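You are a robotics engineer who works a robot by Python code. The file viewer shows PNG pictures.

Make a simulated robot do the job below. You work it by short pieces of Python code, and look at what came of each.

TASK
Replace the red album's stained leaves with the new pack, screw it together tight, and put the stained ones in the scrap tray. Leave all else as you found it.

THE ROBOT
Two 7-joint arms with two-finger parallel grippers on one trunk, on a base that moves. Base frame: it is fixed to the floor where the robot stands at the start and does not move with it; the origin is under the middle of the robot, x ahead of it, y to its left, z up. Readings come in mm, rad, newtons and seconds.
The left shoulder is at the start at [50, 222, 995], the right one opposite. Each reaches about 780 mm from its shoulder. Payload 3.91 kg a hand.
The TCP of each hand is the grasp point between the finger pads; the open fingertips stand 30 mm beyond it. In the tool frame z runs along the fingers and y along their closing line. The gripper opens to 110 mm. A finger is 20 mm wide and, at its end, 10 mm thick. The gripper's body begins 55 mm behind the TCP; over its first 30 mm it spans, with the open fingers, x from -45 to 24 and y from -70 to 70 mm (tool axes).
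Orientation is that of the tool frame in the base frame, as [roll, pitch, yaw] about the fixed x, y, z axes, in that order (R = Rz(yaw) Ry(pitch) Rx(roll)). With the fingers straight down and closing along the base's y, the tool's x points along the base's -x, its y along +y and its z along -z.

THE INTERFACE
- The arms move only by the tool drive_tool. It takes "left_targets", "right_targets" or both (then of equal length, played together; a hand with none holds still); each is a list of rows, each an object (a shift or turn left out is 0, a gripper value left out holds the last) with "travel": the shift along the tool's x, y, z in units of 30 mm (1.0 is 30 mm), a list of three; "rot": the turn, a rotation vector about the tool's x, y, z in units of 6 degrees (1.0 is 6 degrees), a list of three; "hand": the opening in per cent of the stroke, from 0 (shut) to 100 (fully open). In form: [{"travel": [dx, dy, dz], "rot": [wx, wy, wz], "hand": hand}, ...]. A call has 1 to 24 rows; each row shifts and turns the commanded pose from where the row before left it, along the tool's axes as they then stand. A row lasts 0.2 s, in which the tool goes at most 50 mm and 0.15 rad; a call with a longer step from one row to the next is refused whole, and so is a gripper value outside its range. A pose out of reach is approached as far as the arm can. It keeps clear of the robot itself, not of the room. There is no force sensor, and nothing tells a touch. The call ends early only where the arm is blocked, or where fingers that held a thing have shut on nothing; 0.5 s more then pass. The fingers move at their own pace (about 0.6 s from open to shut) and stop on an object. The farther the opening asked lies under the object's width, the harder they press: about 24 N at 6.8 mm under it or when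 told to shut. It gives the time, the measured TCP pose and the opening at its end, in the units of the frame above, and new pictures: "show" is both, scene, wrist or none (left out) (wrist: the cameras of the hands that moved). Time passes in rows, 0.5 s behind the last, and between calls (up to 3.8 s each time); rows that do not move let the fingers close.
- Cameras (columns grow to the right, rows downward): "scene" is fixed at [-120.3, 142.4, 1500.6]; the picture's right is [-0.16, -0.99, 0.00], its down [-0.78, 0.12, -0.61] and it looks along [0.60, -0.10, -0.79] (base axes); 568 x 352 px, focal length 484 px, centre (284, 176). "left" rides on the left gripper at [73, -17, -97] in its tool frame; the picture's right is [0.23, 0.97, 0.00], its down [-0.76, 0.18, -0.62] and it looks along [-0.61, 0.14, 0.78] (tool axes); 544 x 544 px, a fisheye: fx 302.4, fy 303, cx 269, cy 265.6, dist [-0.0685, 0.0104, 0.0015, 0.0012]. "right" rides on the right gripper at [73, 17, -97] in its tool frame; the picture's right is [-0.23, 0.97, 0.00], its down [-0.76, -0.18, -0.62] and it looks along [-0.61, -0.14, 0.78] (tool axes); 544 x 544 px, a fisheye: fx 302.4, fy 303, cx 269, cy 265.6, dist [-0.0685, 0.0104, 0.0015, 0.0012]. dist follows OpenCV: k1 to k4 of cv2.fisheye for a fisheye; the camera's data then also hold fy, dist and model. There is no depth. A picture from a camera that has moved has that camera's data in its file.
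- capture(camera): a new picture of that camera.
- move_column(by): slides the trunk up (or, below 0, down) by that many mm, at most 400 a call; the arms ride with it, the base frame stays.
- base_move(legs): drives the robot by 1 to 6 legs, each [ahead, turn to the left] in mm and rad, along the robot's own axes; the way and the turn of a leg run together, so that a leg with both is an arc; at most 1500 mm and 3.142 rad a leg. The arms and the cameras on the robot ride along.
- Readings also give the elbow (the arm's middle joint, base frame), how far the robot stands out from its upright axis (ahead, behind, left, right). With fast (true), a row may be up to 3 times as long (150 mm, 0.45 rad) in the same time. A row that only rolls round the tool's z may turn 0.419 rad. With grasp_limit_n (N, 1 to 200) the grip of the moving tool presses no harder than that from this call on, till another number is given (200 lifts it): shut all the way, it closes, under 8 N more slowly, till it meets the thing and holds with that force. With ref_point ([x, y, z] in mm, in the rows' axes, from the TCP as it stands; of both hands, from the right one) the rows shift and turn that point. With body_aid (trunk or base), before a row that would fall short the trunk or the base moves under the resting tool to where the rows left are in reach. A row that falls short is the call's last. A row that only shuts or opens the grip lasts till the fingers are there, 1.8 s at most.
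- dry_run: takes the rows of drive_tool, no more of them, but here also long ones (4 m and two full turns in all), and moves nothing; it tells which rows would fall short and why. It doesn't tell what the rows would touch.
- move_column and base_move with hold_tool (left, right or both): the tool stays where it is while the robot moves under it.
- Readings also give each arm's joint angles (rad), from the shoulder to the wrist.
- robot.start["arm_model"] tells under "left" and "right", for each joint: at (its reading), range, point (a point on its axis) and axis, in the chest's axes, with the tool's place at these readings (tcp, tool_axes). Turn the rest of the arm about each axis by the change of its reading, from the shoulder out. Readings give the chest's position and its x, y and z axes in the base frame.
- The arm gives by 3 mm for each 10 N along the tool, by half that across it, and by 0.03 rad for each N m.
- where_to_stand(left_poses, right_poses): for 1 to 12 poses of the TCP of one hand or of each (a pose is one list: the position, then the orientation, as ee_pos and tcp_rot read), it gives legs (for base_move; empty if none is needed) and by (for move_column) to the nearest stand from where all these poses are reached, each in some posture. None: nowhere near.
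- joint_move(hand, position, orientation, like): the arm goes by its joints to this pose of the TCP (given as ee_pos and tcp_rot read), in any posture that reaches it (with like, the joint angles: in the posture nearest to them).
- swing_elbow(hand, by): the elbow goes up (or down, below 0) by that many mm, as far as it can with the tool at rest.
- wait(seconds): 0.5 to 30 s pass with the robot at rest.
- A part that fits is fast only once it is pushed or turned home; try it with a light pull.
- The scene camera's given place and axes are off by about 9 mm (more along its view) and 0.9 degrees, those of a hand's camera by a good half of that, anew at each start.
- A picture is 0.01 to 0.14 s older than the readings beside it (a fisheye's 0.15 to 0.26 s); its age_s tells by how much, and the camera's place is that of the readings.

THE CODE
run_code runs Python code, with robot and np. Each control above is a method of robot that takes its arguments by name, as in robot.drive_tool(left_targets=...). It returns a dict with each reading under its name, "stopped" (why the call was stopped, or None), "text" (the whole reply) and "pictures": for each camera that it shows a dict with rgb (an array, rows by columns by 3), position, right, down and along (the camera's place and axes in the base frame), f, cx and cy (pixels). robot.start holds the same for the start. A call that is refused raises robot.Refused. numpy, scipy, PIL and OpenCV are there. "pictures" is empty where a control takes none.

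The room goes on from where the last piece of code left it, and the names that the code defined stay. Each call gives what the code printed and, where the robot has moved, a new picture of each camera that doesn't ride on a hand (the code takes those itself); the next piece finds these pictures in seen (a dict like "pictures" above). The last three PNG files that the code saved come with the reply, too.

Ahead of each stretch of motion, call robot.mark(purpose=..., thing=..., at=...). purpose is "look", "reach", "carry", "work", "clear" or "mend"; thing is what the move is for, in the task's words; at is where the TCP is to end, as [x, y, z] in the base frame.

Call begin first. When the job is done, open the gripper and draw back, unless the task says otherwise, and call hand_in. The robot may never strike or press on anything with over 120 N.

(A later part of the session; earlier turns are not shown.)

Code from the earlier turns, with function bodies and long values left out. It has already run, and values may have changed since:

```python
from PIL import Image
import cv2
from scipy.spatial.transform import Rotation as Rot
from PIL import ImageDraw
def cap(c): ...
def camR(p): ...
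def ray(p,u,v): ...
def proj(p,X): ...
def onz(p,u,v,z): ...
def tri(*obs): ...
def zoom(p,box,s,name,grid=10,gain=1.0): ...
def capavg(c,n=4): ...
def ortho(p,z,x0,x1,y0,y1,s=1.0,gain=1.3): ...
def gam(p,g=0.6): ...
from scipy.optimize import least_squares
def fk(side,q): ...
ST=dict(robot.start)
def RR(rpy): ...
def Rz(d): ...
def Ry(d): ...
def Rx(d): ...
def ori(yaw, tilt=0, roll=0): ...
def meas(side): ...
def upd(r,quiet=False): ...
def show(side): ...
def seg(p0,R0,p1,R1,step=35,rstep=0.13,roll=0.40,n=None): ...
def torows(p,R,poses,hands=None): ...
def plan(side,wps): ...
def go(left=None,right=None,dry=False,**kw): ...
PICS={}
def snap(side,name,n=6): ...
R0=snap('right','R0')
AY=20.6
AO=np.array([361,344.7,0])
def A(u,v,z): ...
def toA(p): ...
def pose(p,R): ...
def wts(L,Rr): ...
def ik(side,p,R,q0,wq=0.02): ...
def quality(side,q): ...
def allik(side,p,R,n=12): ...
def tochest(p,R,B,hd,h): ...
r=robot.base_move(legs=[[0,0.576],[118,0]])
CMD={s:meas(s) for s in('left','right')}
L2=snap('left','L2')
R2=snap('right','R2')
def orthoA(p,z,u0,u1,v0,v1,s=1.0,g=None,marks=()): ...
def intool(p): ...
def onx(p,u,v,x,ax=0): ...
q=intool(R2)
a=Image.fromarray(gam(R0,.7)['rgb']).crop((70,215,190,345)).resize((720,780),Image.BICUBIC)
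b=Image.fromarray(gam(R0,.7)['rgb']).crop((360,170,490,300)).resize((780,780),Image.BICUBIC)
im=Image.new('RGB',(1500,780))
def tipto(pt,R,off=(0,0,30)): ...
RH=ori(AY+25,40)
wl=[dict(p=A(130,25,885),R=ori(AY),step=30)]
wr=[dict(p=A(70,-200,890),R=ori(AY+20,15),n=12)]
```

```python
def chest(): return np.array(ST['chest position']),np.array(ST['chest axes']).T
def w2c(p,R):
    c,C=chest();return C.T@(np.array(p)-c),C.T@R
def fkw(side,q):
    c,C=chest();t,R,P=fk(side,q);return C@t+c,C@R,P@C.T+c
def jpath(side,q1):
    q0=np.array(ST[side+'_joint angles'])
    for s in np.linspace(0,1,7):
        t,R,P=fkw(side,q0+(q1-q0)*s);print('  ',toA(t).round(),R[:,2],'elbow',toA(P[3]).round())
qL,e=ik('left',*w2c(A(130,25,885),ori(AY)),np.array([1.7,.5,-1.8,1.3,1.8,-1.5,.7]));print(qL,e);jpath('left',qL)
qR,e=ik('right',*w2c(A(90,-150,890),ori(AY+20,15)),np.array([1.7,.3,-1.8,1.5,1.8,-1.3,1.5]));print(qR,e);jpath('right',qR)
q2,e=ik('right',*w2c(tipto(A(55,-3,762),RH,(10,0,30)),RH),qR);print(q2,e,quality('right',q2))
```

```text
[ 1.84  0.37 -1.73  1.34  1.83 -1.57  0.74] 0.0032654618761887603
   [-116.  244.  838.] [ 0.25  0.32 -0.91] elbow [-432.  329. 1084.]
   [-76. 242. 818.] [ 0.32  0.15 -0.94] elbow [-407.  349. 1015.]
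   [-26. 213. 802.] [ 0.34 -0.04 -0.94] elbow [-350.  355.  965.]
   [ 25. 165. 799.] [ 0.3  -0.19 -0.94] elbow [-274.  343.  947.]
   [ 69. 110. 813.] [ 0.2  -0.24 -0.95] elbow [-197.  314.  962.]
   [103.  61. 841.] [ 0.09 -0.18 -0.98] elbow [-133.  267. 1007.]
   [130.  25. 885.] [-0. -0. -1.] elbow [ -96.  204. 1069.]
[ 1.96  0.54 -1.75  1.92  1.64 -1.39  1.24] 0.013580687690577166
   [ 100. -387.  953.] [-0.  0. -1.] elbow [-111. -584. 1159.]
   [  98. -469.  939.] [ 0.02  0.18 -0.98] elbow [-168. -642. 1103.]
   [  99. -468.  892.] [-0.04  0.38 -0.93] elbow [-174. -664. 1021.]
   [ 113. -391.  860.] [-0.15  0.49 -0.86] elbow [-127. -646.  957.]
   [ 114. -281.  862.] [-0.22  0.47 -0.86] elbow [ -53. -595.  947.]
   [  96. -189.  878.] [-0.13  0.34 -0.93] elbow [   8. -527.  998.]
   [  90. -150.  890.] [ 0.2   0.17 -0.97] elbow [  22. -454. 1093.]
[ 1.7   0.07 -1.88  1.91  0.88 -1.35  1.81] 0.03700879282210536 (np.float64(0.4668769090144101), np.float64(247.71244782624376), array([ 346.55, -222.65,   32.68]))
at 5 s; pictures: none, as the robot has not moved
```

```python
def jm(side,p,R,like):
    r=robot.joint_move(hand=side,position=[float(x) for x in p],orientation=pose(p,R)[3:],like=[float(x) for x in like]);upd(r)
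    CMD[side]=(np.array(p,float),R);show(side)
    if r.get('stopped'): CMD[side]=meas(side);raise RuntimeError('stopped')
    return r
def mark(purpose,thing,at): robot.mark(purpose=purpose,thing=thing,at=[float(round(x,1)) for x in at])
mark('reach',"red album's screw",A(130,25,885))
jm('left',A(130,25,885),ori(AY),qL)
mark('reach',"red album's cover, to steady it",A(90,-170,890))
r=jm('right',A(90,-170,890),ori(AY+20,15),qR);print(r['text'])
L3=snap('left','L3');R3=snap('right','R3')
zoom(gam(L3,.75),(0,0,544,400),2,'a.png',grid=50);zoom(gam(R3,.75),(0,0,544,400),2,'b.png',grid=50)
```

```text
left [473.8 414.3 885.6] rpy [-179.91   -0.17 -159.34] w 110.0 err [-0.09  0.46  0.6 ] [-0.15  0.13  0.06] q [1.808, 0.372, -1.67, 1.335, 1.792, -1.611, 0.738] t 8.2
right [504.4 218.  889.9] rpy [ 179.85   15.07 -139.46] w 110.1 err [-0.66  0.76 -0.1 ] [ 0.15  0.04 -0.02] q [1.911, 0.609, -1.691, 1.965, 1.613, -1.443, 1.227] t 12.9
clock: 12.9
left_ee_pos: [473.6, 414.0, 885.3]
left_tcp_rot: [-3.14, -0.003, -2.781]
left_grip_width: 110.0
left_joint angles: [1.805, 0.372, -1.669, 1.337, 1.789, -1.611, 0.74]
left_elbow: [199.1, 503.5, 1061.8]
right_ee_pos: [504.4, 218.0, 889.9]
right_tcp_rot: [3.139, 0.263, -2.434]
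right_grip_width: 110.1
right_joint angles: [1.911, 0.609, -1.691, 1.965, 1.613, -1.443, 1.227]
right_elbow: [545.7, -90.9, 1077.4]
trunk travel left (down, up): [-237.0, 245.0]
robot x, y, heading: [98.1, 63.8, 0.579]
stands out: [556.0, 293.0, 377.0, 437.0]
chest position: [97.0, 64.1, 995.4]
chest axes: [[0.8372, 0.547, 0.0], [-0.547, 0.8372, -0.0001], [-0.0001, 0.0, 1.0]]
at 13 s; pictures: scene, a.png, b.png
```

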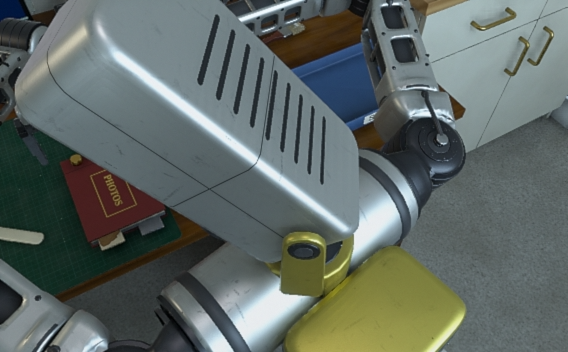

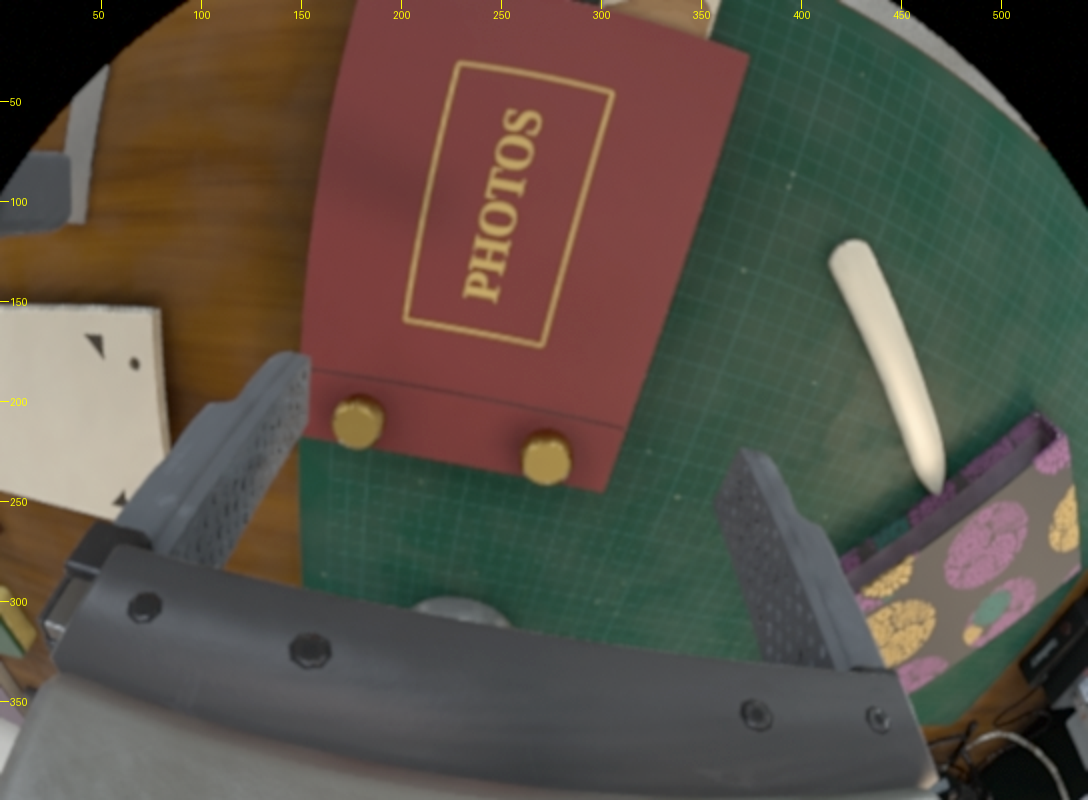

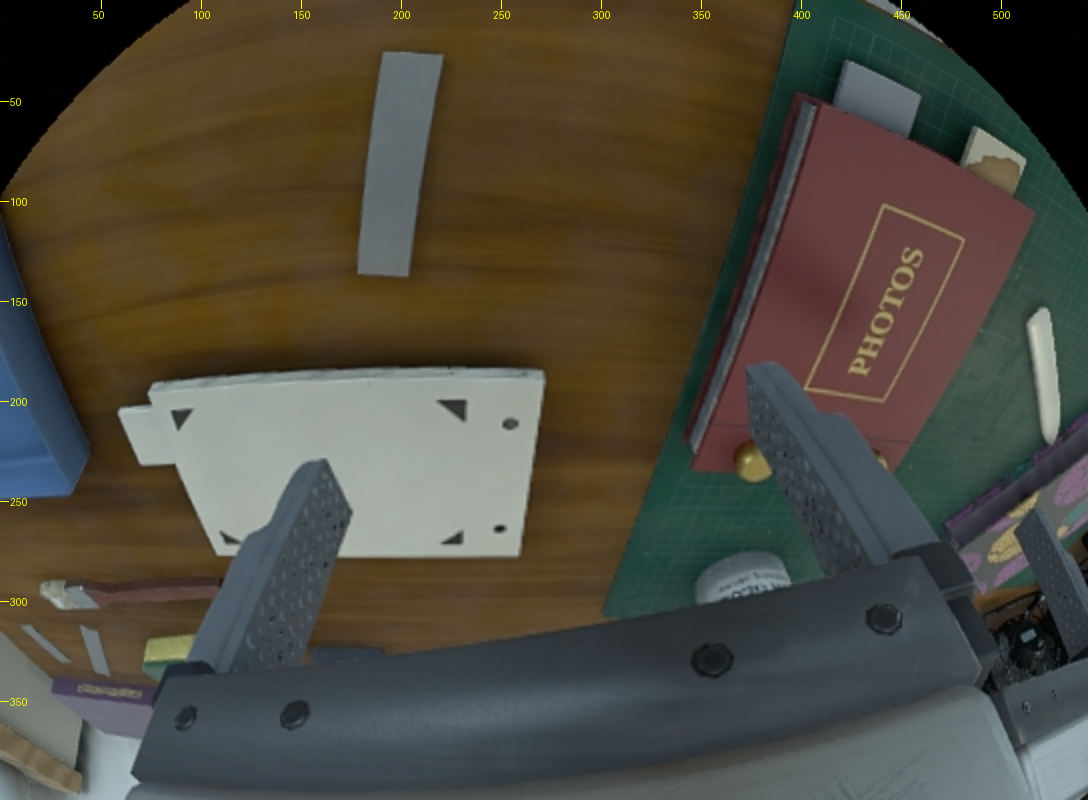

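```python
from scipy.ndimage import map_coordinates,gaussian_filter1d
NOM={'left':(np.array([73.,-17,-97]),Rot.from_euler('xyz',[-38.55,0,76.85],degrees=True).as_matrix()),'right':(np.array([73.,17,-97]),Rot.from_euler('xyz',[-38.55,0,103.15],degrees=True).as_matrix())}
def mkcam(p,C,R):
    q=dict(p);q['position']=C;q['right'],q['down'],q['along']=R.T;return q
def camR(p): 
    M=np.array([p['right'],p['down'],p['along']]).T;return M
def rv(x): return Rot.from_rotvec(x).as_matrix()
def toolpose(p):
    c,Rn=NOM[p['side']];u,s,vt=np.linalg.svd(camR(p));R1=u@vt@Rn.T;t2,R2=p['tcp']
    R=Rot.from_matrix([R1,R2]).mean().as_matrix();t1=p['position']-R@c
    return (t1+t2)/2,R
HE={'left':np.zeros(6),'right':np.zeros(6)}
def mount(side,h=None):
    h=HE[side] if h is None else h;c,Rn=NOM[side];return c+h[:3],rv(h[3:]/1000)@Rn
def cal(p,h=None,d=None):
    t,R=p['tp'] if 'tp' in p else p.setdefault('tp',toolpose(p));c,Rn=mount(p['side'],h)
    d=p.get('d') if d is None else d
    if d is not None:t=t+d[:3];R=rv(d[3:]/1000)@R
    return mkcam(p,t+R@c,R@Rn)
def tcam(p,h=None): return mkcam(p,*mount(p['side'],h))
def findedge(cam,X,kind='edge',w=4,thr=6):
    uv=proj(cam,X);t=np.gradient(uv,axis=0);t/=np.linalg.norm(t,axis=1)[:,None]+1e-9;n=np.c_[-t[:,1],t[:,0]]
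    s=np.arange(-w-3,w+3.01,.25);img=cam['rgb'].astype(float);prof=0
    for o in(-1,0,1):
        P=uv[:,None,:]+n[:,None,:]*s[None,:,None]+t[:,None,:]*o
        prof=prof+np.stack([map_coordinates(img[...,c],[P[...,1],P[...,0]],order=1,mode='nearest') for c in range(3)],-1)/3
    if kind=='edge': g=np.linalg.norm(gaussian_filter1d(prof,2.8,axis=1,order=1),axis=2)*4
    else:
        g=-gaussian_filter1d(prof.sum(2),4.5,axis=1,order=2,truncate=6)*16
        if kind=='dark':g=-g
    gw=g*np.exp(-.5*(s/w)**2)*(abs(s)<=w);i=gw.argmax(1)
    for _ in range(3):
        k=np.arange(len(i));i=np.clip(i+(g[k,i+1]>g[k,i])-1*(g[k,i-1]>g[k,i]),1,len(s)-2)
    a,b,c=g[k,i-1],g[k,i],g[k,i+1];d=s[i]+.25*np.clip(.5*(a-c)/(a-2*b+c-1e-9),-1,1)
    ok=(b>thr)&(abs(d)<w)&(uv>4).all(1)&(uv[:,0]<img.shape[1]-4)&(uv[:,1]<img.shape[0]-4)
    return uv+n*d[:,None],n,ok
def line(a,b,n=14,m=.06): return np.array(a,float)+(np.array(b,float)-np.array(a,float))*np.linspace(m,1-m,n)[:,None]
def fingermodel(w,hw=10,zt=30):
    L=[]
    for sy in(-1,1):
        y=sy*w/2
        L+=[line([hw,y,zt],[hw,y,-32],24,.04),line([-hw,y,zt],[-hw,y,-12],18,.05),line([hw,y,zt],[-hw,y,zt],14,.12)]
    return L
def overlay(cam,curves,box,s,g=.75,pts=None):
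    im=Image.fromarray(gam(cam,g)['rgb']).crop(box);im=im.resize((im.width*s,im.height*s),Image.BICUBIC);d=ImageDraw.Draw(im)
    for X in curves:
        for u,v in (proj(cam,X)-box[:2]+.5)*s: d.ellipse([u-1,v-1,u+1,v+1],fill='cyan')
    if pts is not None:
        for u,v in (pts-box[:2]+.5)*s: d.ellipse([u-1,v-1,u+1,v+1],fill='yellow')
    return im
man={'right':[(372.2,182.6),(374.3,217),(161.7,228.7),(175.5,255.8)],'left':[(155,178),(154,212),(369.5,223.5),(357,251.5)]}
Xf=np.array([[10,55,30],[-10,55,30],[10,-55,30],[-10,-55,30.]])
FOBS={}
for side,names in(('right',['R0','R2','R3']),('left',['L0','L1','L2','L3'])):
    X=Xf*([1,1,1] if side=='right' else [1,-1,1]);p=PICS[names[0]]
    h=least_squares(lambda h:np.r_[(proj(tcam(p,h),X)-man[side]).ravel(),h[:3]/4,h[3:]/7],np.zeros(6)).x;print(side,'corners',h)
    for it in range(2):
        obs=[(PICS[n],X)+findedge(tcam(PICS[n],h),X,w=2,thr=3) for n in names for X in fingermodel(110)]
        f=lambda h:np.concatenate([((proj(tcam(p,h),X)-m)*n).sum(1)[ok] for p,X,m,n,ok in obs])
        h=least_squares(lambda h:np.r_[f(h)/1.0,h[:3]/4,h[3:]/7],h,loss='soft_l1',f_scale=.5).x
    print(side,'edges',h,np.std(f(h)),np.median(abs(f(h))));HE[side]=h;FOBS[side]=obs
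    overlay(tcam(PICS[names[-1]]),fingermodel(110),(70,160,470,350),3).save(side+'.png')
```

```text
right corners [ 0.24  1.26 -3.6  -1.94 -1.89  3.48]
right edges [  1.61   1.23  -3.6   -3.25 -11.78   6.86] 0.4230845407549657 0.24914583961692882
left corners [-2.05  3.81 -2.49  0.07 -2.85 -3.32]
left edges [ -0.09   4.81  -1.86   5.65 -19.11  -4.65] 0.41609175780790286 0.24395033498503702
at 13 s; pictures: right.png, left.png
```

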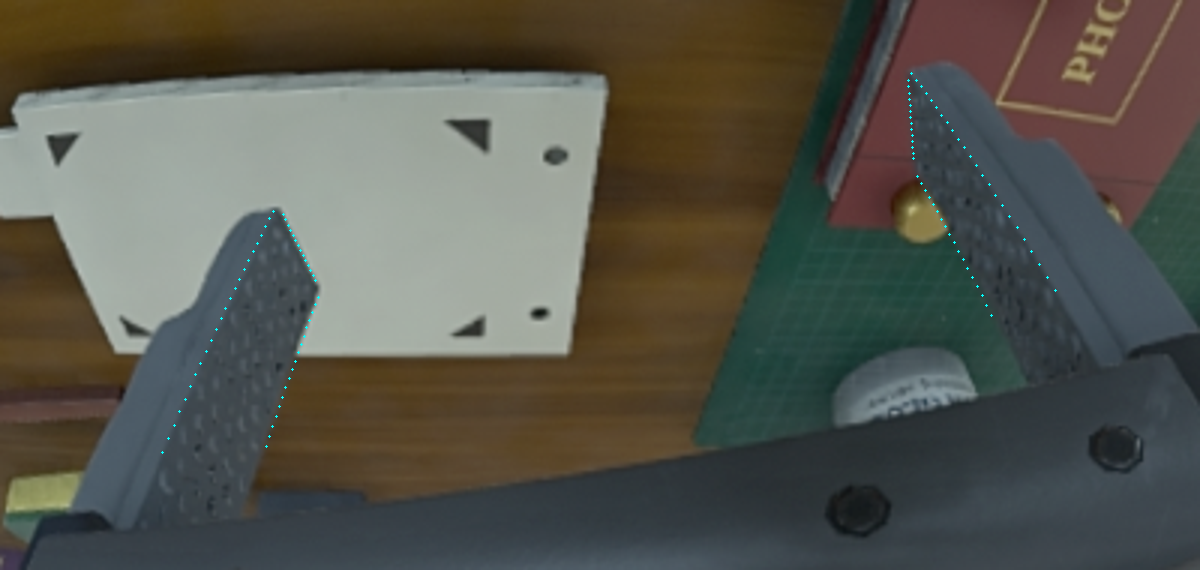

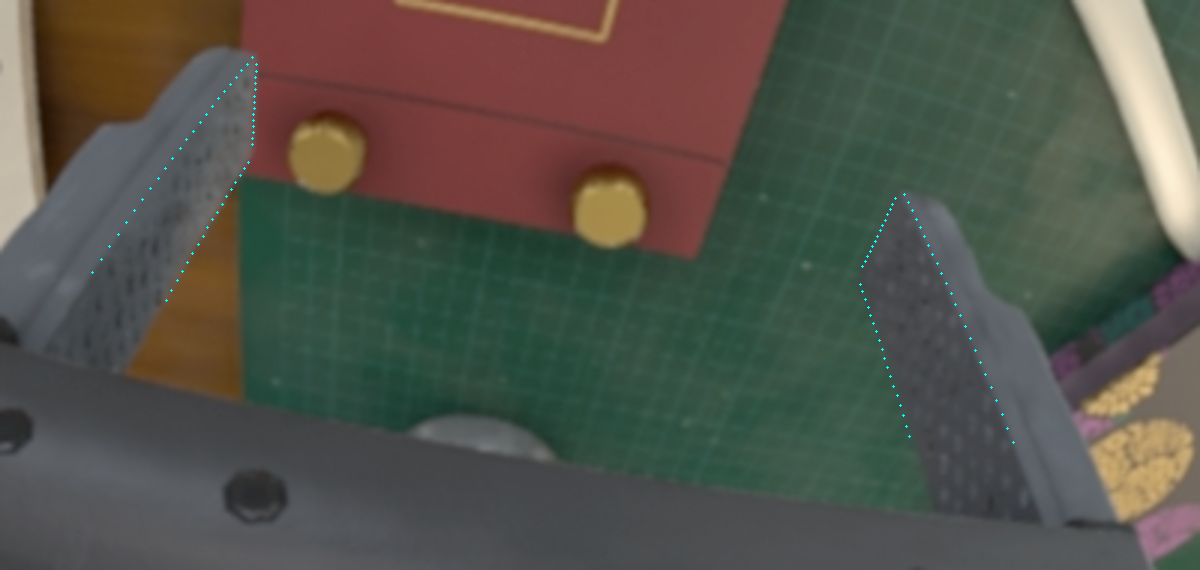

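```python
BODY={'left':[(0,340),(18,305),(45,258),(78,263),(80,273),(180,297),(290,315),(455,330),(475,390),(544,400),(544,544),(0,544)],
'right':[(0,400),(62,388),(78,328),(190,324),(300,308),(410,285),(445,273),(475,266),(500,325),(544,400),(544,544),(0,544)]}
def selfmask(p):
    m=np.zeros((544,544),np.uint8);cv2.fillPoly(m,[np.array(BODY[p['side']],np.int32)],1);c=tcam(p)
    for s in(-1,1):
        for th,z0,z1,hw in((10,30,0,10),(16,6,-42,10),(20,-38,-55,13)):
            X=[[x,s*(p['w']/2+y),z] for x in(-hw,hw) for y in(0,th) for z in np.linspace(z0,z1,3)]
            cv2.fillConvexPoly(m,cv2.convexHull(proj(c,X).round().astype(np.int32)),1)
    yy,xx=np.mgrid[:544,:544];m[np.hypot(xx-269,yy-265.6)>312]=1
    return cv2.dilate(m,np.ones((7,7),np.uint8))>0
def circ(c,r,n=24,a0=0,a1=360):
    a=np.radians(np.linspace(a0,a1,n,endpoint=(a1-a0)<360));return np.array(c,float)+r*np.c_[np.cos(a),np.sin(a),0*a]
def T(X,u,v,yaw,z): return (np.array(X)@Rz(yaw).T+[u,v,z])@Rz(AY).T+AO
M=dict(au=0,av=0,ay=0,az=760,cl=196,cw=68,g0=25,g1=131,gw=27,cr=168,su=181,sv=40,sr=10.5,sh=13,
       pu=228,pv=-338,py=90,pz=745,pl=190,pw=65,hu=178,hr=4)
def curve(M,k):
    cov=lambda X:T(X,M['au'],M['av'],M['ay'],M['az']);pk=lambda X:T(X,M['pu'],M['pv'],M['py'],M['pz'])
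    def rect(s,a,b,w): return {'N':line([a,-w,0],[a,w,0]),'F':line([b,-w,0],[b,w,0]),'L':line([a,w,0],[b,w,0],18),'R':line([a,-w,0],[b,-w,0],18)}[s]
    sg={'L':1,'R':-1}.get(k[1])
    if k=='cr':return cov(line([M['cr'],-66,0],[M['cr'],66,0]))
    if k[0]=='g':return cov(rect(k[1],M['g0'],M['g1'],M['gw']))
    if k[0]=='c':return cov(rect(k[1],0,M['cl'],M['cw']))
    if k[0]=='p':return pk(rect(k[1],0,M['pl'],M['pw']))
    if k[0]=='h':return pk(circ([M['hu'],sg*M['sv'],0],M['hr'],12))
    if k[0]=='s':
        a=float(k[2:]);return cov(circ([M['su'],sg*M['sv'],M['sh']],M['sr'],16,a-85,a+85))
for n in('L0','L1','L3','R2','R3'):
    print(n)
ims=[orthoA(gam(cal(PICS[n]),.75),760,-40,220,-90,90,2,marks=[(0,68),(0,-68),(196,68),(196,-68),(25,27),(25,-27),(131,27),(131,-27)]) for n in('L0','L1','L3','R3')]
def hcat(ims):
    im=Image.new('RGB',(sum(i.width for i in ims),max(i.height for i in ims)));x=0
    for i in ims: im.paste(i,(x,0));x+=i.width
    return im
def vcat(ims):
    im=Image.new('RGB',(max(i.width for i in ims),sum(i.height for i in ims)));y=0
    for i in ims: im.paste(i,(0,y));y+=i.height
    return im
hcat(ims).save('a.png')
hcat([orthoA(gam(cal(PICS[n]),.75),745,140,310,-375,-130,2,marks=[(163,-338),(293,-338),(163,-148),(293,-148)]) for n in('L3','R2','R3')]).save('b.png')
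```

```text
L0
L1
L3
R2
R3
at 13 s; pictures: a.png, b.png
```

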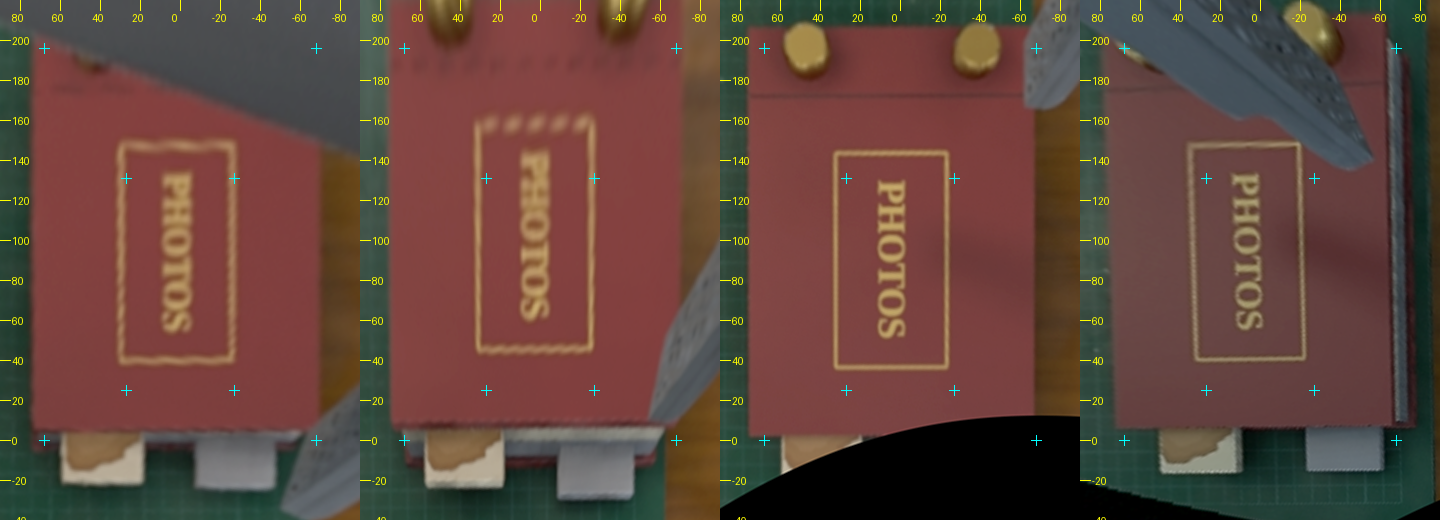

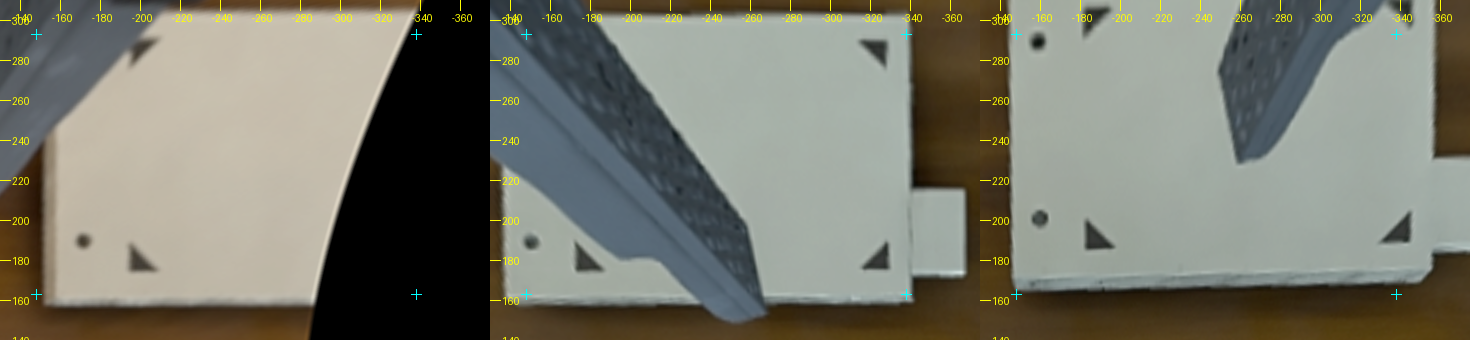

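```python
def fromortho(n,z,u,v): return proj(cal(PICS[n]),A(u,v,z))[0]
PO=[]
G={'L0':[(121,360),(234,361),(121,145),(234,146)],'L1':[(118,350),(232,349),(118,122),(232,121)],'L3':[(116,368),(227,368),(115,153),(227,153)],'R3':[(117,360),(225,358),(110,145),(219,144)]}
for n,g in G.items():
    for k,(x,y) in zip(['gNL','gNR','gFL','gFR'],g): PO.append((n,k,fromortho(n,760,220-y/2,90-x/2)))
for n,k,x,y in[('L3','hL',83.5,241),('R2','hL',41.5,242.5),('R3','hL',60,218.5),('R3','hR',58,42),('R2','pNL',421,295),('R3','pNL',452,268),('R2','pNR',417,13),('L3','pFL',53,297),('R3','pFL',35,280),('R2','pFL',16,297)]:
    PO.append((n,k,fromortho(n,745,310-y/2,-130-x/2)))
def point(M,k):
    sg={'L':1,'R':-1}[k[-1]]
    if k[0]=='g':return T([M['g0' if k[1]=='N' else 'g1'],sg*M['gw'],0],M['au'],M['av'],M['ay'],M['az'])
    X=[M['hu'],sg*M['sv'],0] if k[0]=='h' else [0 if k[1]=='N' else M['pl'],sg*M['pw'],0]
    return T(X,M['pu'],M['pv'],M['py'],M['pz'])
def BA(keys,names,pobs=(),eobs=(),he=True,fw=4.0,verbose=True):
    x0=np.r_[[M[k] for k in keys],HE['left'],HE['right'],np.concatenate([PICS[n].get('d',np.zeros(6)) for n in names])];nk=len(keys)
    FO={s:(FOBS[s][0][0],)+tuple(np.concatenate([o[i][o[4]] for o in FOBS[s]]) for i in(1,2,3)) for s in FOBS}
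    def un(x):
        m=dict(M);m.update(zip(keys,x));h={'left':x[nk:nk+6],'right':x[nk+6:nk+12]};D={n:x[nk+12+6*i:nk+18+6*i] for i,n in enumerate(names)}
        return m,h,D,{n:cal(PICS[n],h[PICS[n]['side']],D[n]) for n in names}
    def f(x,parts=False):
        m,h,D,C=un(x);r=[(proj(C[n],point(m,k))[0]-uv)/.5 for n,k,uv in pobs]
        e=[((proj(C[n],curve(m,k)[ok])-mm[ok])*nn[ok]).sum(1) for n,k,mm,nn,ok in eobs]
        if parts:return r,e
        rob=lambda z:np.sign(z)*np.sqrt(np.log1p((z/.5)**2))*.5
        r+=[rob(z)/.7 for z in e]
        for s in h:
            p,X,mm,nn=FO[s];r+=[rob(((proj(tcam(p,h[s]),X)-mm)*nn).sum(1))/fw,h[s]/[3,3,3,7,7,7]]
            if not he:r.append((h[s]-HE[s])*100)
        r+=[D[n]/PICS[n].get('sig',np.array([.45,.45,.45,1.5,1.5,1.5])) for n in names]+[(x[:nk]-x0[:nk])/30]
        return np.concatenate(r)
    s=least_squares(f,x0,max_nfev=15);m,h,D,C=un(s.x);M.update(m);HE.update(h)
    for n in names:PICS[n]['d']=D[n]
    sd=np.sqrt(np.diag(np.linalg.inv(s.jac.T@s.jac)))
    if verbose:
        print(' '.join(f'{k}={m[k]:.2f}({e:.2f})' for k,e in zip(keys,sd)));print(h,sd[nk:nk+12]);print({n:D[n].round(1).tolist() for n in names})
        r,e=f(s.x,True)
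        if r:print('pt rms',np.std(np.concatenate(r))*.5)
        if e:print(' '.join(f'{o[0]}.{o[1]}:{z.mean():.2f}/{z.std():.2f}' for o,z in zip(eobs,e) if abs(z.mean())>.3 or z.std()>.5),'med',np.median(abs(np.concatenate(e))))
M.update(g0=34,g1=139,av=3)
names=['L0','L1','L3','R2','R3']
BA(['au','av','ay','az','g1','gw','pu','pv','py','pz','pl','pw','hu','sv'],names,PO)
def getedges(vis,w=3):
    E=[]
    for n,ks in vis.items():
        c=cal(PICS[n]);mk=selfmask(PICS[n])
        for k in ks.split():
            if k in('sL','sR'):
                d=toA(T([M['su'],M['sv']*(1 if k=='sL' else -1),0],M['au'],M['av'],M['ay'],0))-toA(c['position']);k+=str(round(np.degrees(np.arctan2(d[1],d[0]))))
            m,nn,ok=findedge(c,curve(M,k),'ridge' if k[0]=='g' else 'dark' if k=='cr' else 'edge',w,3)
            mi=np.clip(m.round().astype(int),0,543);ok&=~mk[mi[:,1],mi[:,0]]
            if ok.sum()>2:E.append((n,k,m,nn,ok))
    return E
VIS={'L0':'gN gF gL gR cL','L1':'gN gL gR cL cR cF','L3':'gN gF gL gR cL cR cF cN cr sL sR hL pR','R2':'cF cr sL sR hL pR pF','R3':'gN gF gL gR cL cF cr hL hR pR pN'}
hcat([overlay(cal(PICS[n]),[curve(M,e[1]) for e in getedges({n:VIS[n]})],b,2) for n,b in(('L3',(0,0,400,300)),('R3',(50,20,544,300)))]).save('a.png')
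```

```text
au=2.15(0.56) av=3.64(0.50) ay=0.32(0.19) az=766.03(0.78) g1=138.71(0.38) gw=27.15(0.14) pu=221.77(1.29) pv=-340.96(0.86) py=90.11(0.20) pz=759.09(1.06) pl=193.45(0.74) pw=66.27(0.52) hu=180.76(0.69) sv=39.90(0.52)
{'left': array([ -1.18,   4.17,  -2.61,   3.61, -11.68,  -8.03]), 'right': array([  0.47,   1.18,  -4.98, -14.65,   0.34,  15.47])} [0.4  0.51 0.64 3.14 2.8  2.73 0.52 0.49 1.05 2.8  3.91 2.7 ]
{'L0': [0.4, 0.1, 0.3, 0.0, -1.3, 0.4], 'L1': [-0.0, 0.2, -0.2, -0.1, 1.0, 0.1], 'L3': [0.2, -0.3, 0.1, -0.6, -0.3, -0.2], 'R2': [0.7, 0.1, 0.1, -0.4, -1.9, -0.1], 'R3': [-1.3, -0.1, -0.3, 0.8, 2.6, -0.1]}
pt rms 0.4112767217753497
at 13 s; pictures: a.png
```

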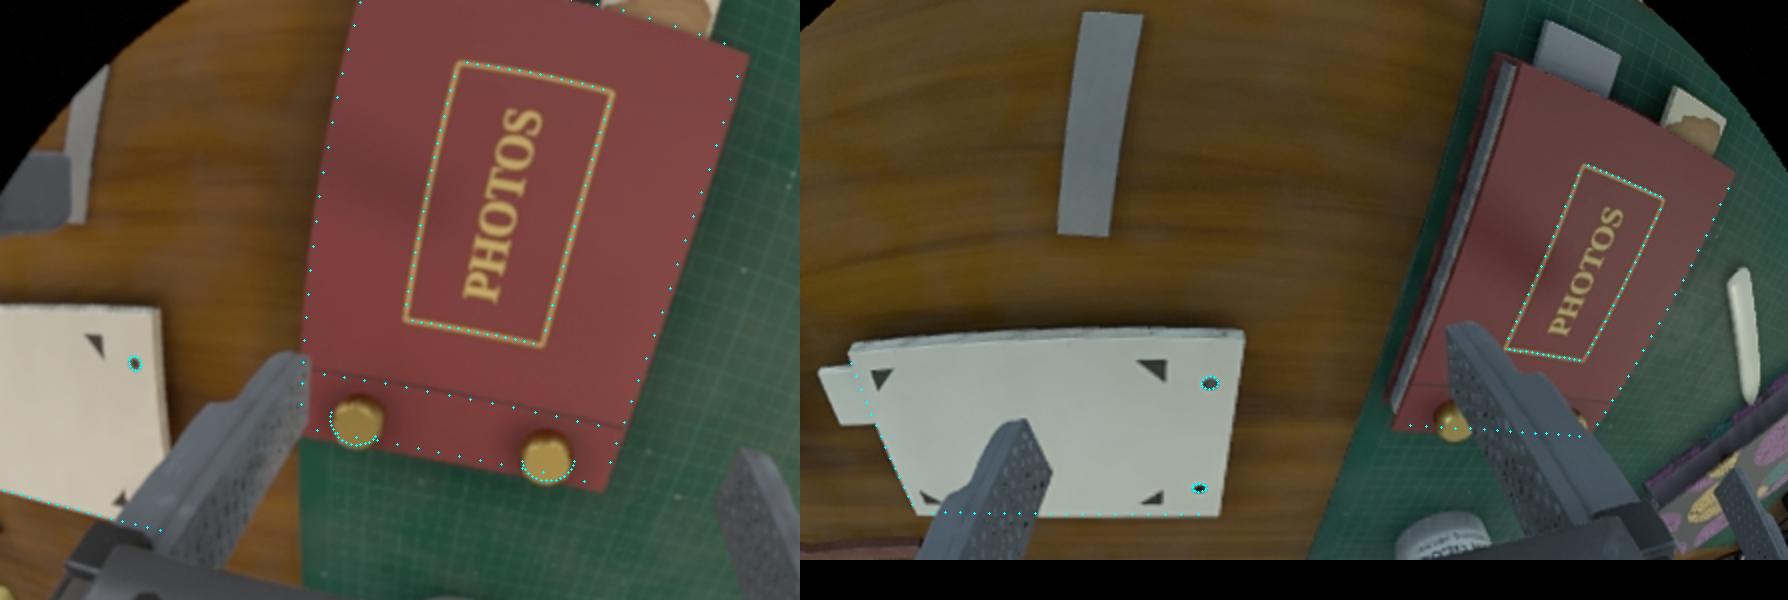

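```python
def ok(left=None,right=None):
    P={s:plan(s,w) for s,w in(('left',left),('right',right)) if w};n=max(len(v[0]) for v in P.values())
    for s,(po,h) in P.items():
        while len(po)<n: po.append(po[-1]);h.append(None)
    idx=sorted(set(np.linspace(n/min(n,24)-1,n-1,min(n,24)).round().astype(int)))
    t=robot.dry_run(**{s+'_targets':torows(*CMD[s],[po[i] for i in idx]) for s,(po,h) in P.items()})['text']
    if 'every row is in reach' not in t: print('DRY:',t);return False
    return True
def do(left=None,right=None,**kw):
    if not ok(left,right): raise RuntimeError('dry run failed')
    return go(left,right,**kw)
wl=[dict(p=A(183,40,850),R=ori(AY-95),w=70)]
wr=[dict(p=tipto(A(52,2,782),RH,(10,0,30)),R=RH,n=13,w=100)]
mark('reach',"red album's left screw",A(183,40,850))
r=do(wl,wr)
L4=snap('left','L4');R4=snap('right','R4')
M.update(cl=200,cw=70,cr=167)
VIS.update({'L4':'gN gF gL gR cL cR cF cr sL sR','R4':'gN gL gR cL cF'})
for n in('L4','R4'):overlay(cal(PICS[n]),[curve(M,e[1]) for e in getedges({n:VIS[n]})],(0,0,544,400),2).save(n+'.png')
```

```text
left [519.2 448.9 849.9] rpy [179.97   0.   105.37] w 70.1 err [ 0.97  2.37 -0.1 ] [ 0.01 -0.03 -0.23] q [1.672, 0.246, -1.604, 1.009, 1.66, -1.614, -1.119] t 15.9
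right [402.4 357.9 811. ] rpy [ 179.85   39.71 -134.65] w 100.1 err [ 1.56  1.34 -0.41] [-0.13  0.29 -0.15] q [1.768, 0.045, -1.861, 1.904, 0.955, -1.339, 1.806] t 15.9
at 16 s; pictures: scene, L4.png, R4.png
```

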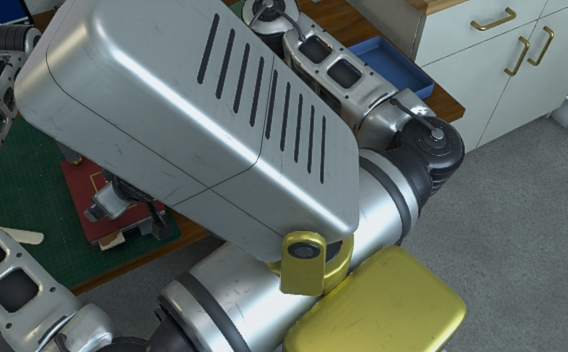

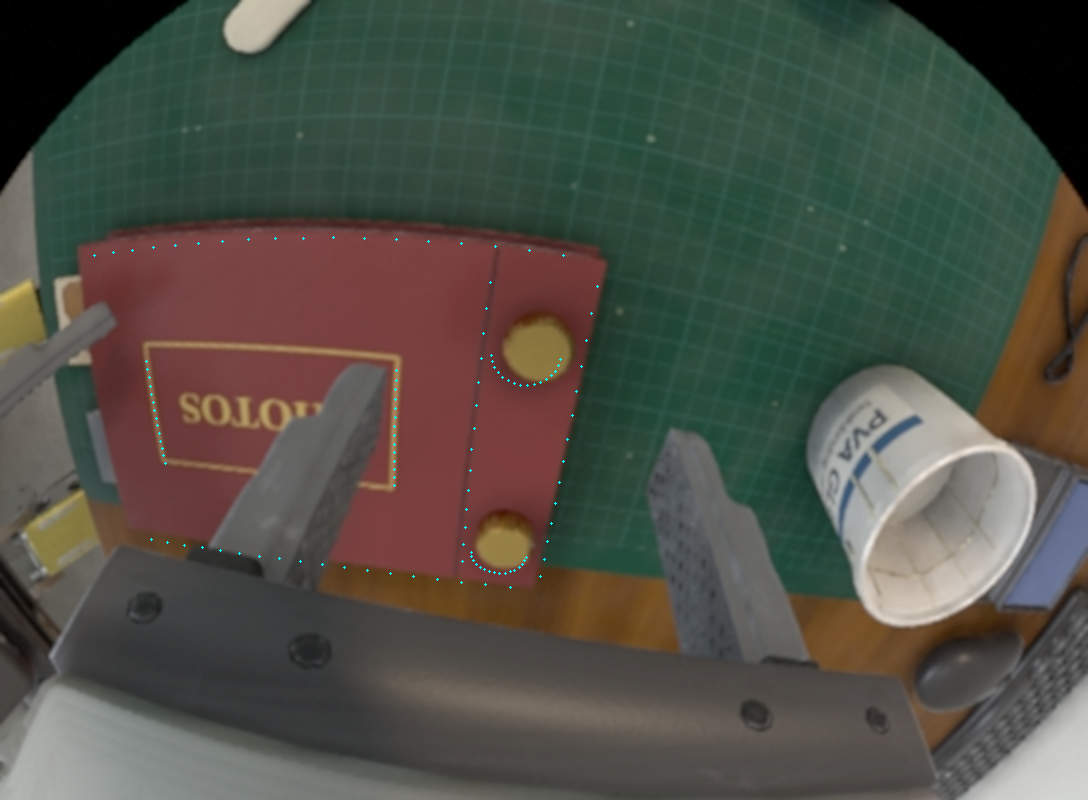

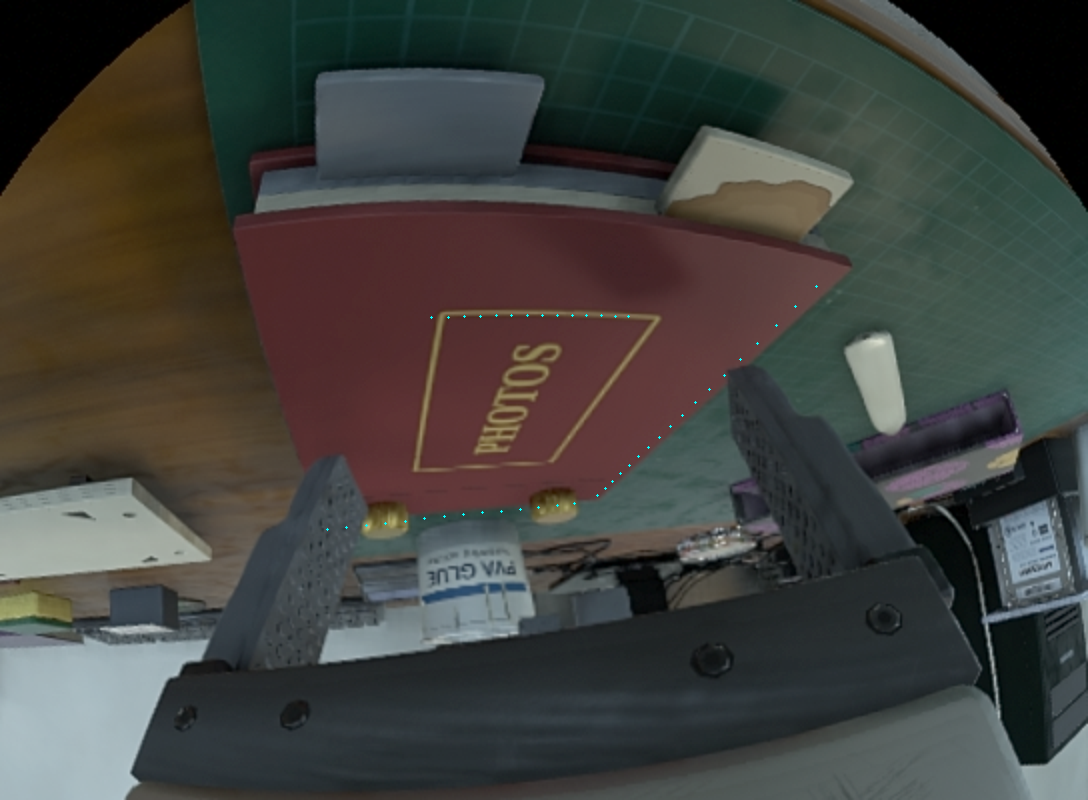

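```python
for n,g in {'L4':[(146,343.5),(164.5,461.5),(398,357),(391.5,488.5)],'R4':[(658,318),(442,313),(552,461.5),(416,471)]}.items():
    for k,(x,y) in zip(['gNL','gNR','gFL','gFR'],g): PO.append((n,k,np.array([x/2-.5,y/2-.5])))
names=['L0','L1','L3','R2','R3','L4','R4']
BA(['au','av','ay','az','g1','gw','pu','pv','py','pz','pl','pw','hu','sv'],names,PO)
M.update(su=183.5,sr=10,sh=12)
KEYS=['au','av','ay','az','g0','g1','gw','cl','cw','cr','su','sr','sh','pu','pv','py','pz','pl','pw','hu','sv','hr']
for it in range(2): E=getedges(VIS);BA(KEYS,names,PO,E,verbose=it==1)
for n in('L4','R4'):overlay(cal(PICS[n]),[curve(M,e[1]) for e in getedges({n:VIS[n]})]+[curve(M,'cN'),curve(M,'cR')],(0,0,544,400),2).save(n+'.png')
hcat([overlay(cal(R4),[],(0,220,130,310),6),overlay(cal(R4),[],(170,235,300,290),6)]).save('c.png')
```

```text
au=1.61(0.40) av=4.96(0.40) ay=0.12(0.15) az=765.76(0.70) g1=139.35(0.31) gw=27.33(0.11) pu=223.42(1.01) pv=-344.08(0.89) py=90.08(0.19) pz=758.70(1.05) pl=195.67(0.69) pw=67.39(0.48) hu=182.79(0.64) sv=40.70(0.50)
{'left': array([ -1.8 ,   4.97,  -4.26,   6.06,  -7.13, -10.45]), 'right': array([  2.91,  -0.15,  -7.99, -11.02,  -2.41,  15.87])} [0.46 0.55 0.92 2.84 2.59 2.39 0.67 0.44 0.9  2.25 2.79 2.38]
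{'L0': [0.1, 0.2, 0.1, 0.5, -0.8, 0.2], 'L1': [-0.5, 0.4, -0.6, 0.3, 1.4, -0.1], 'L3': [-0.0, 0.2, 0.2, -0.4, -0.5, -1.8], 'R2': [0.8, -0.3, 0.1, -1.1, -2.2, -0.7], 'R3': [-1.6, 1.1, -0.5, 2.6, 4.0, 0.2], 'L4': [0.3, -0.4, 0.2, -0.6, 0.7, 2.8], 'R4': [0.9, -1.2, 0.5, -1.2, -1.4, -0.5]}
pt rms 0.48715120741431617
au=2.04(0.50) av=5.46(0.32) ay=0.06(0.11) az=766.38(0.73) g0=34.08(0.39) g1=139.36(0.46) gw=27.30(0.07) cl=201.41(0.56) cw=70.39(0.16) cr=167.59(0.51) su=184.65(0.53) sr=9.49(0.22) sh=13.65(0.49) pu=222.32(0.70) pv=-343.00(0.74) py=90.13(0.15) pz=759.92(0.90) pl=195.12(0.56) pw=66.93(0.26) hu=182.28(0.48) sv=40.07(0.14) hr=3.34(0.17)
{'left': array([-1.24,  4.81, -4.95,  3.38, -9.8 , -8.77]), 'right': array([  1.77,  -0.06,  -7.96, -11.33,  -0.14,  13.63])} [0.36 0.42 0.86 1.73 1.62 2.   0.6  0.37 0.85 1.58 1.82 1.8 ]
{'L0': [0.1, 0.1, -0.0, 0.4, -0.8, -0.4], 'L1': [-1.0, 0.5, -0.1, 0.3, 1.3, -0.8], 'L3': [0.2, 0.1, 0.2, 0.1, -0.7, -3.4], 'R2': [0.7, -0.0, 0.2, -1.7, -2.9, 1.6], 'R3': [-1.4, 0.9, -0.5, 3.9, 6.7, -1.5], 'L4': [0.4, -0.2, -0.2, -0.2, 0.8, 5.7], 'R4': [1.1, -1.4, 0.4, -1.4, -2.8, -1.3]}
pt rms 0.4980264727083299
L0.cL:0.44/0.20 L1.cL:-0.44/0.37 L1.cR:0.38/0.13 L1.cF:0.14/0.81 L3.cF:-0.04/0.75 L3.cN:0.20/0.67 R2.cF:-0.03/0.69 R3.cL:-0.55/0.18 R3.hL:-0.31/0.21 R3.pR:-0.91/0.30 L4.cL:1.12/0.88 L4.cF:-0.01/0.89 L4.cr:0.12/0.83 L4.sL-83:-0.89/0.82 R4.cF:0.54/0.68 med 0.1792914481792523
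at 16 s; pictures: L4.png, R4.png, c.png
```

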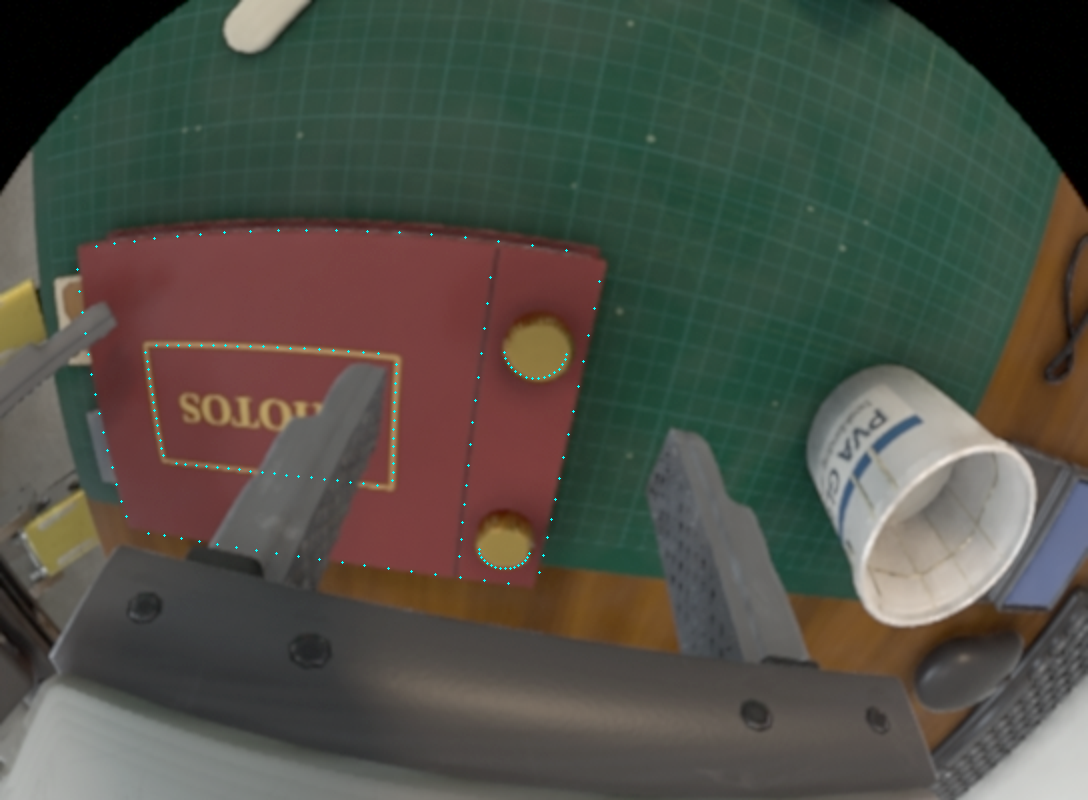

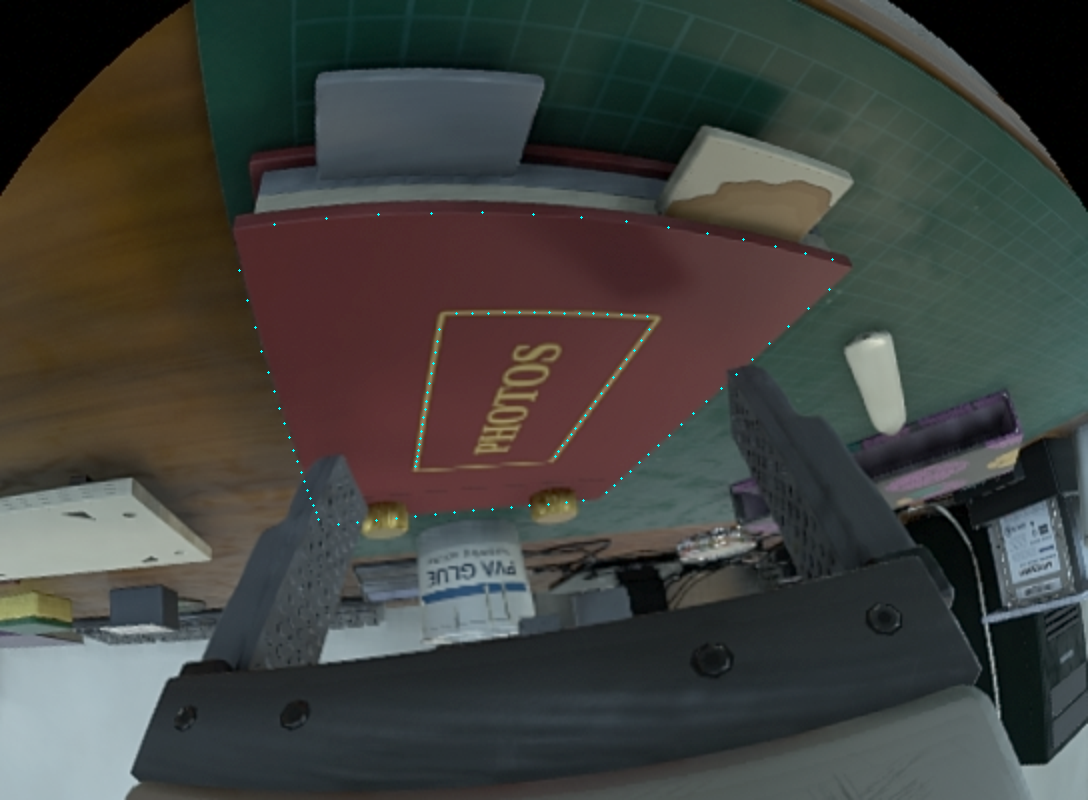

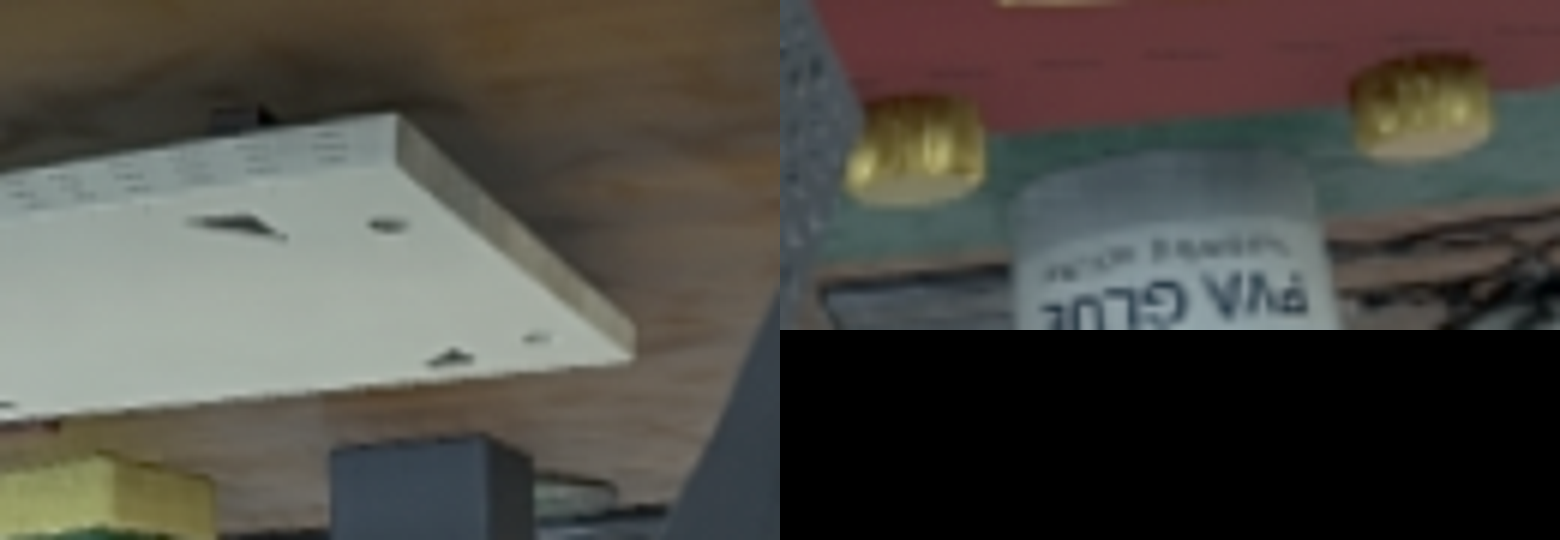

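```python
def enh(p,k=4):
    q=dict(p);a=p['rgb'].astype(np.float32);b=cv2.GaussianBlur(a,(0,0),4);q['rgb']=np.clip(b*1.2+k*(a-b),0,255).astype(np.uint8);return q
mk=[(u,v) for u in range(-40,320,40) for v in range(-80,200,40)]
hcat([orthoA(enh(cal(PICS[n])),741,-60,320,-90,200,2.5,marks=mk) for n in('L3','L4')]).save('a.png')
hcat([orthoA(enh(cal(PICS[n])),741,-60,320,-90,200,2.5,marks=mk) for n in('R3','R4')]).save('b.png')
mk=[(M['au']+u,M['av']+v) for u in(0,M['cr'],M['cl']) for v in(-M['cw'],0,M['cw'])]
hcat([orthoA(gam(cal(PICS[n]),.7),M['az'],-10,215,-75,85,3.2,marks=mk) for n in('L3','L4','R3')]).save('c.png')
```

```text
at 16 s; pictures: a.png, b.png, c.png
```

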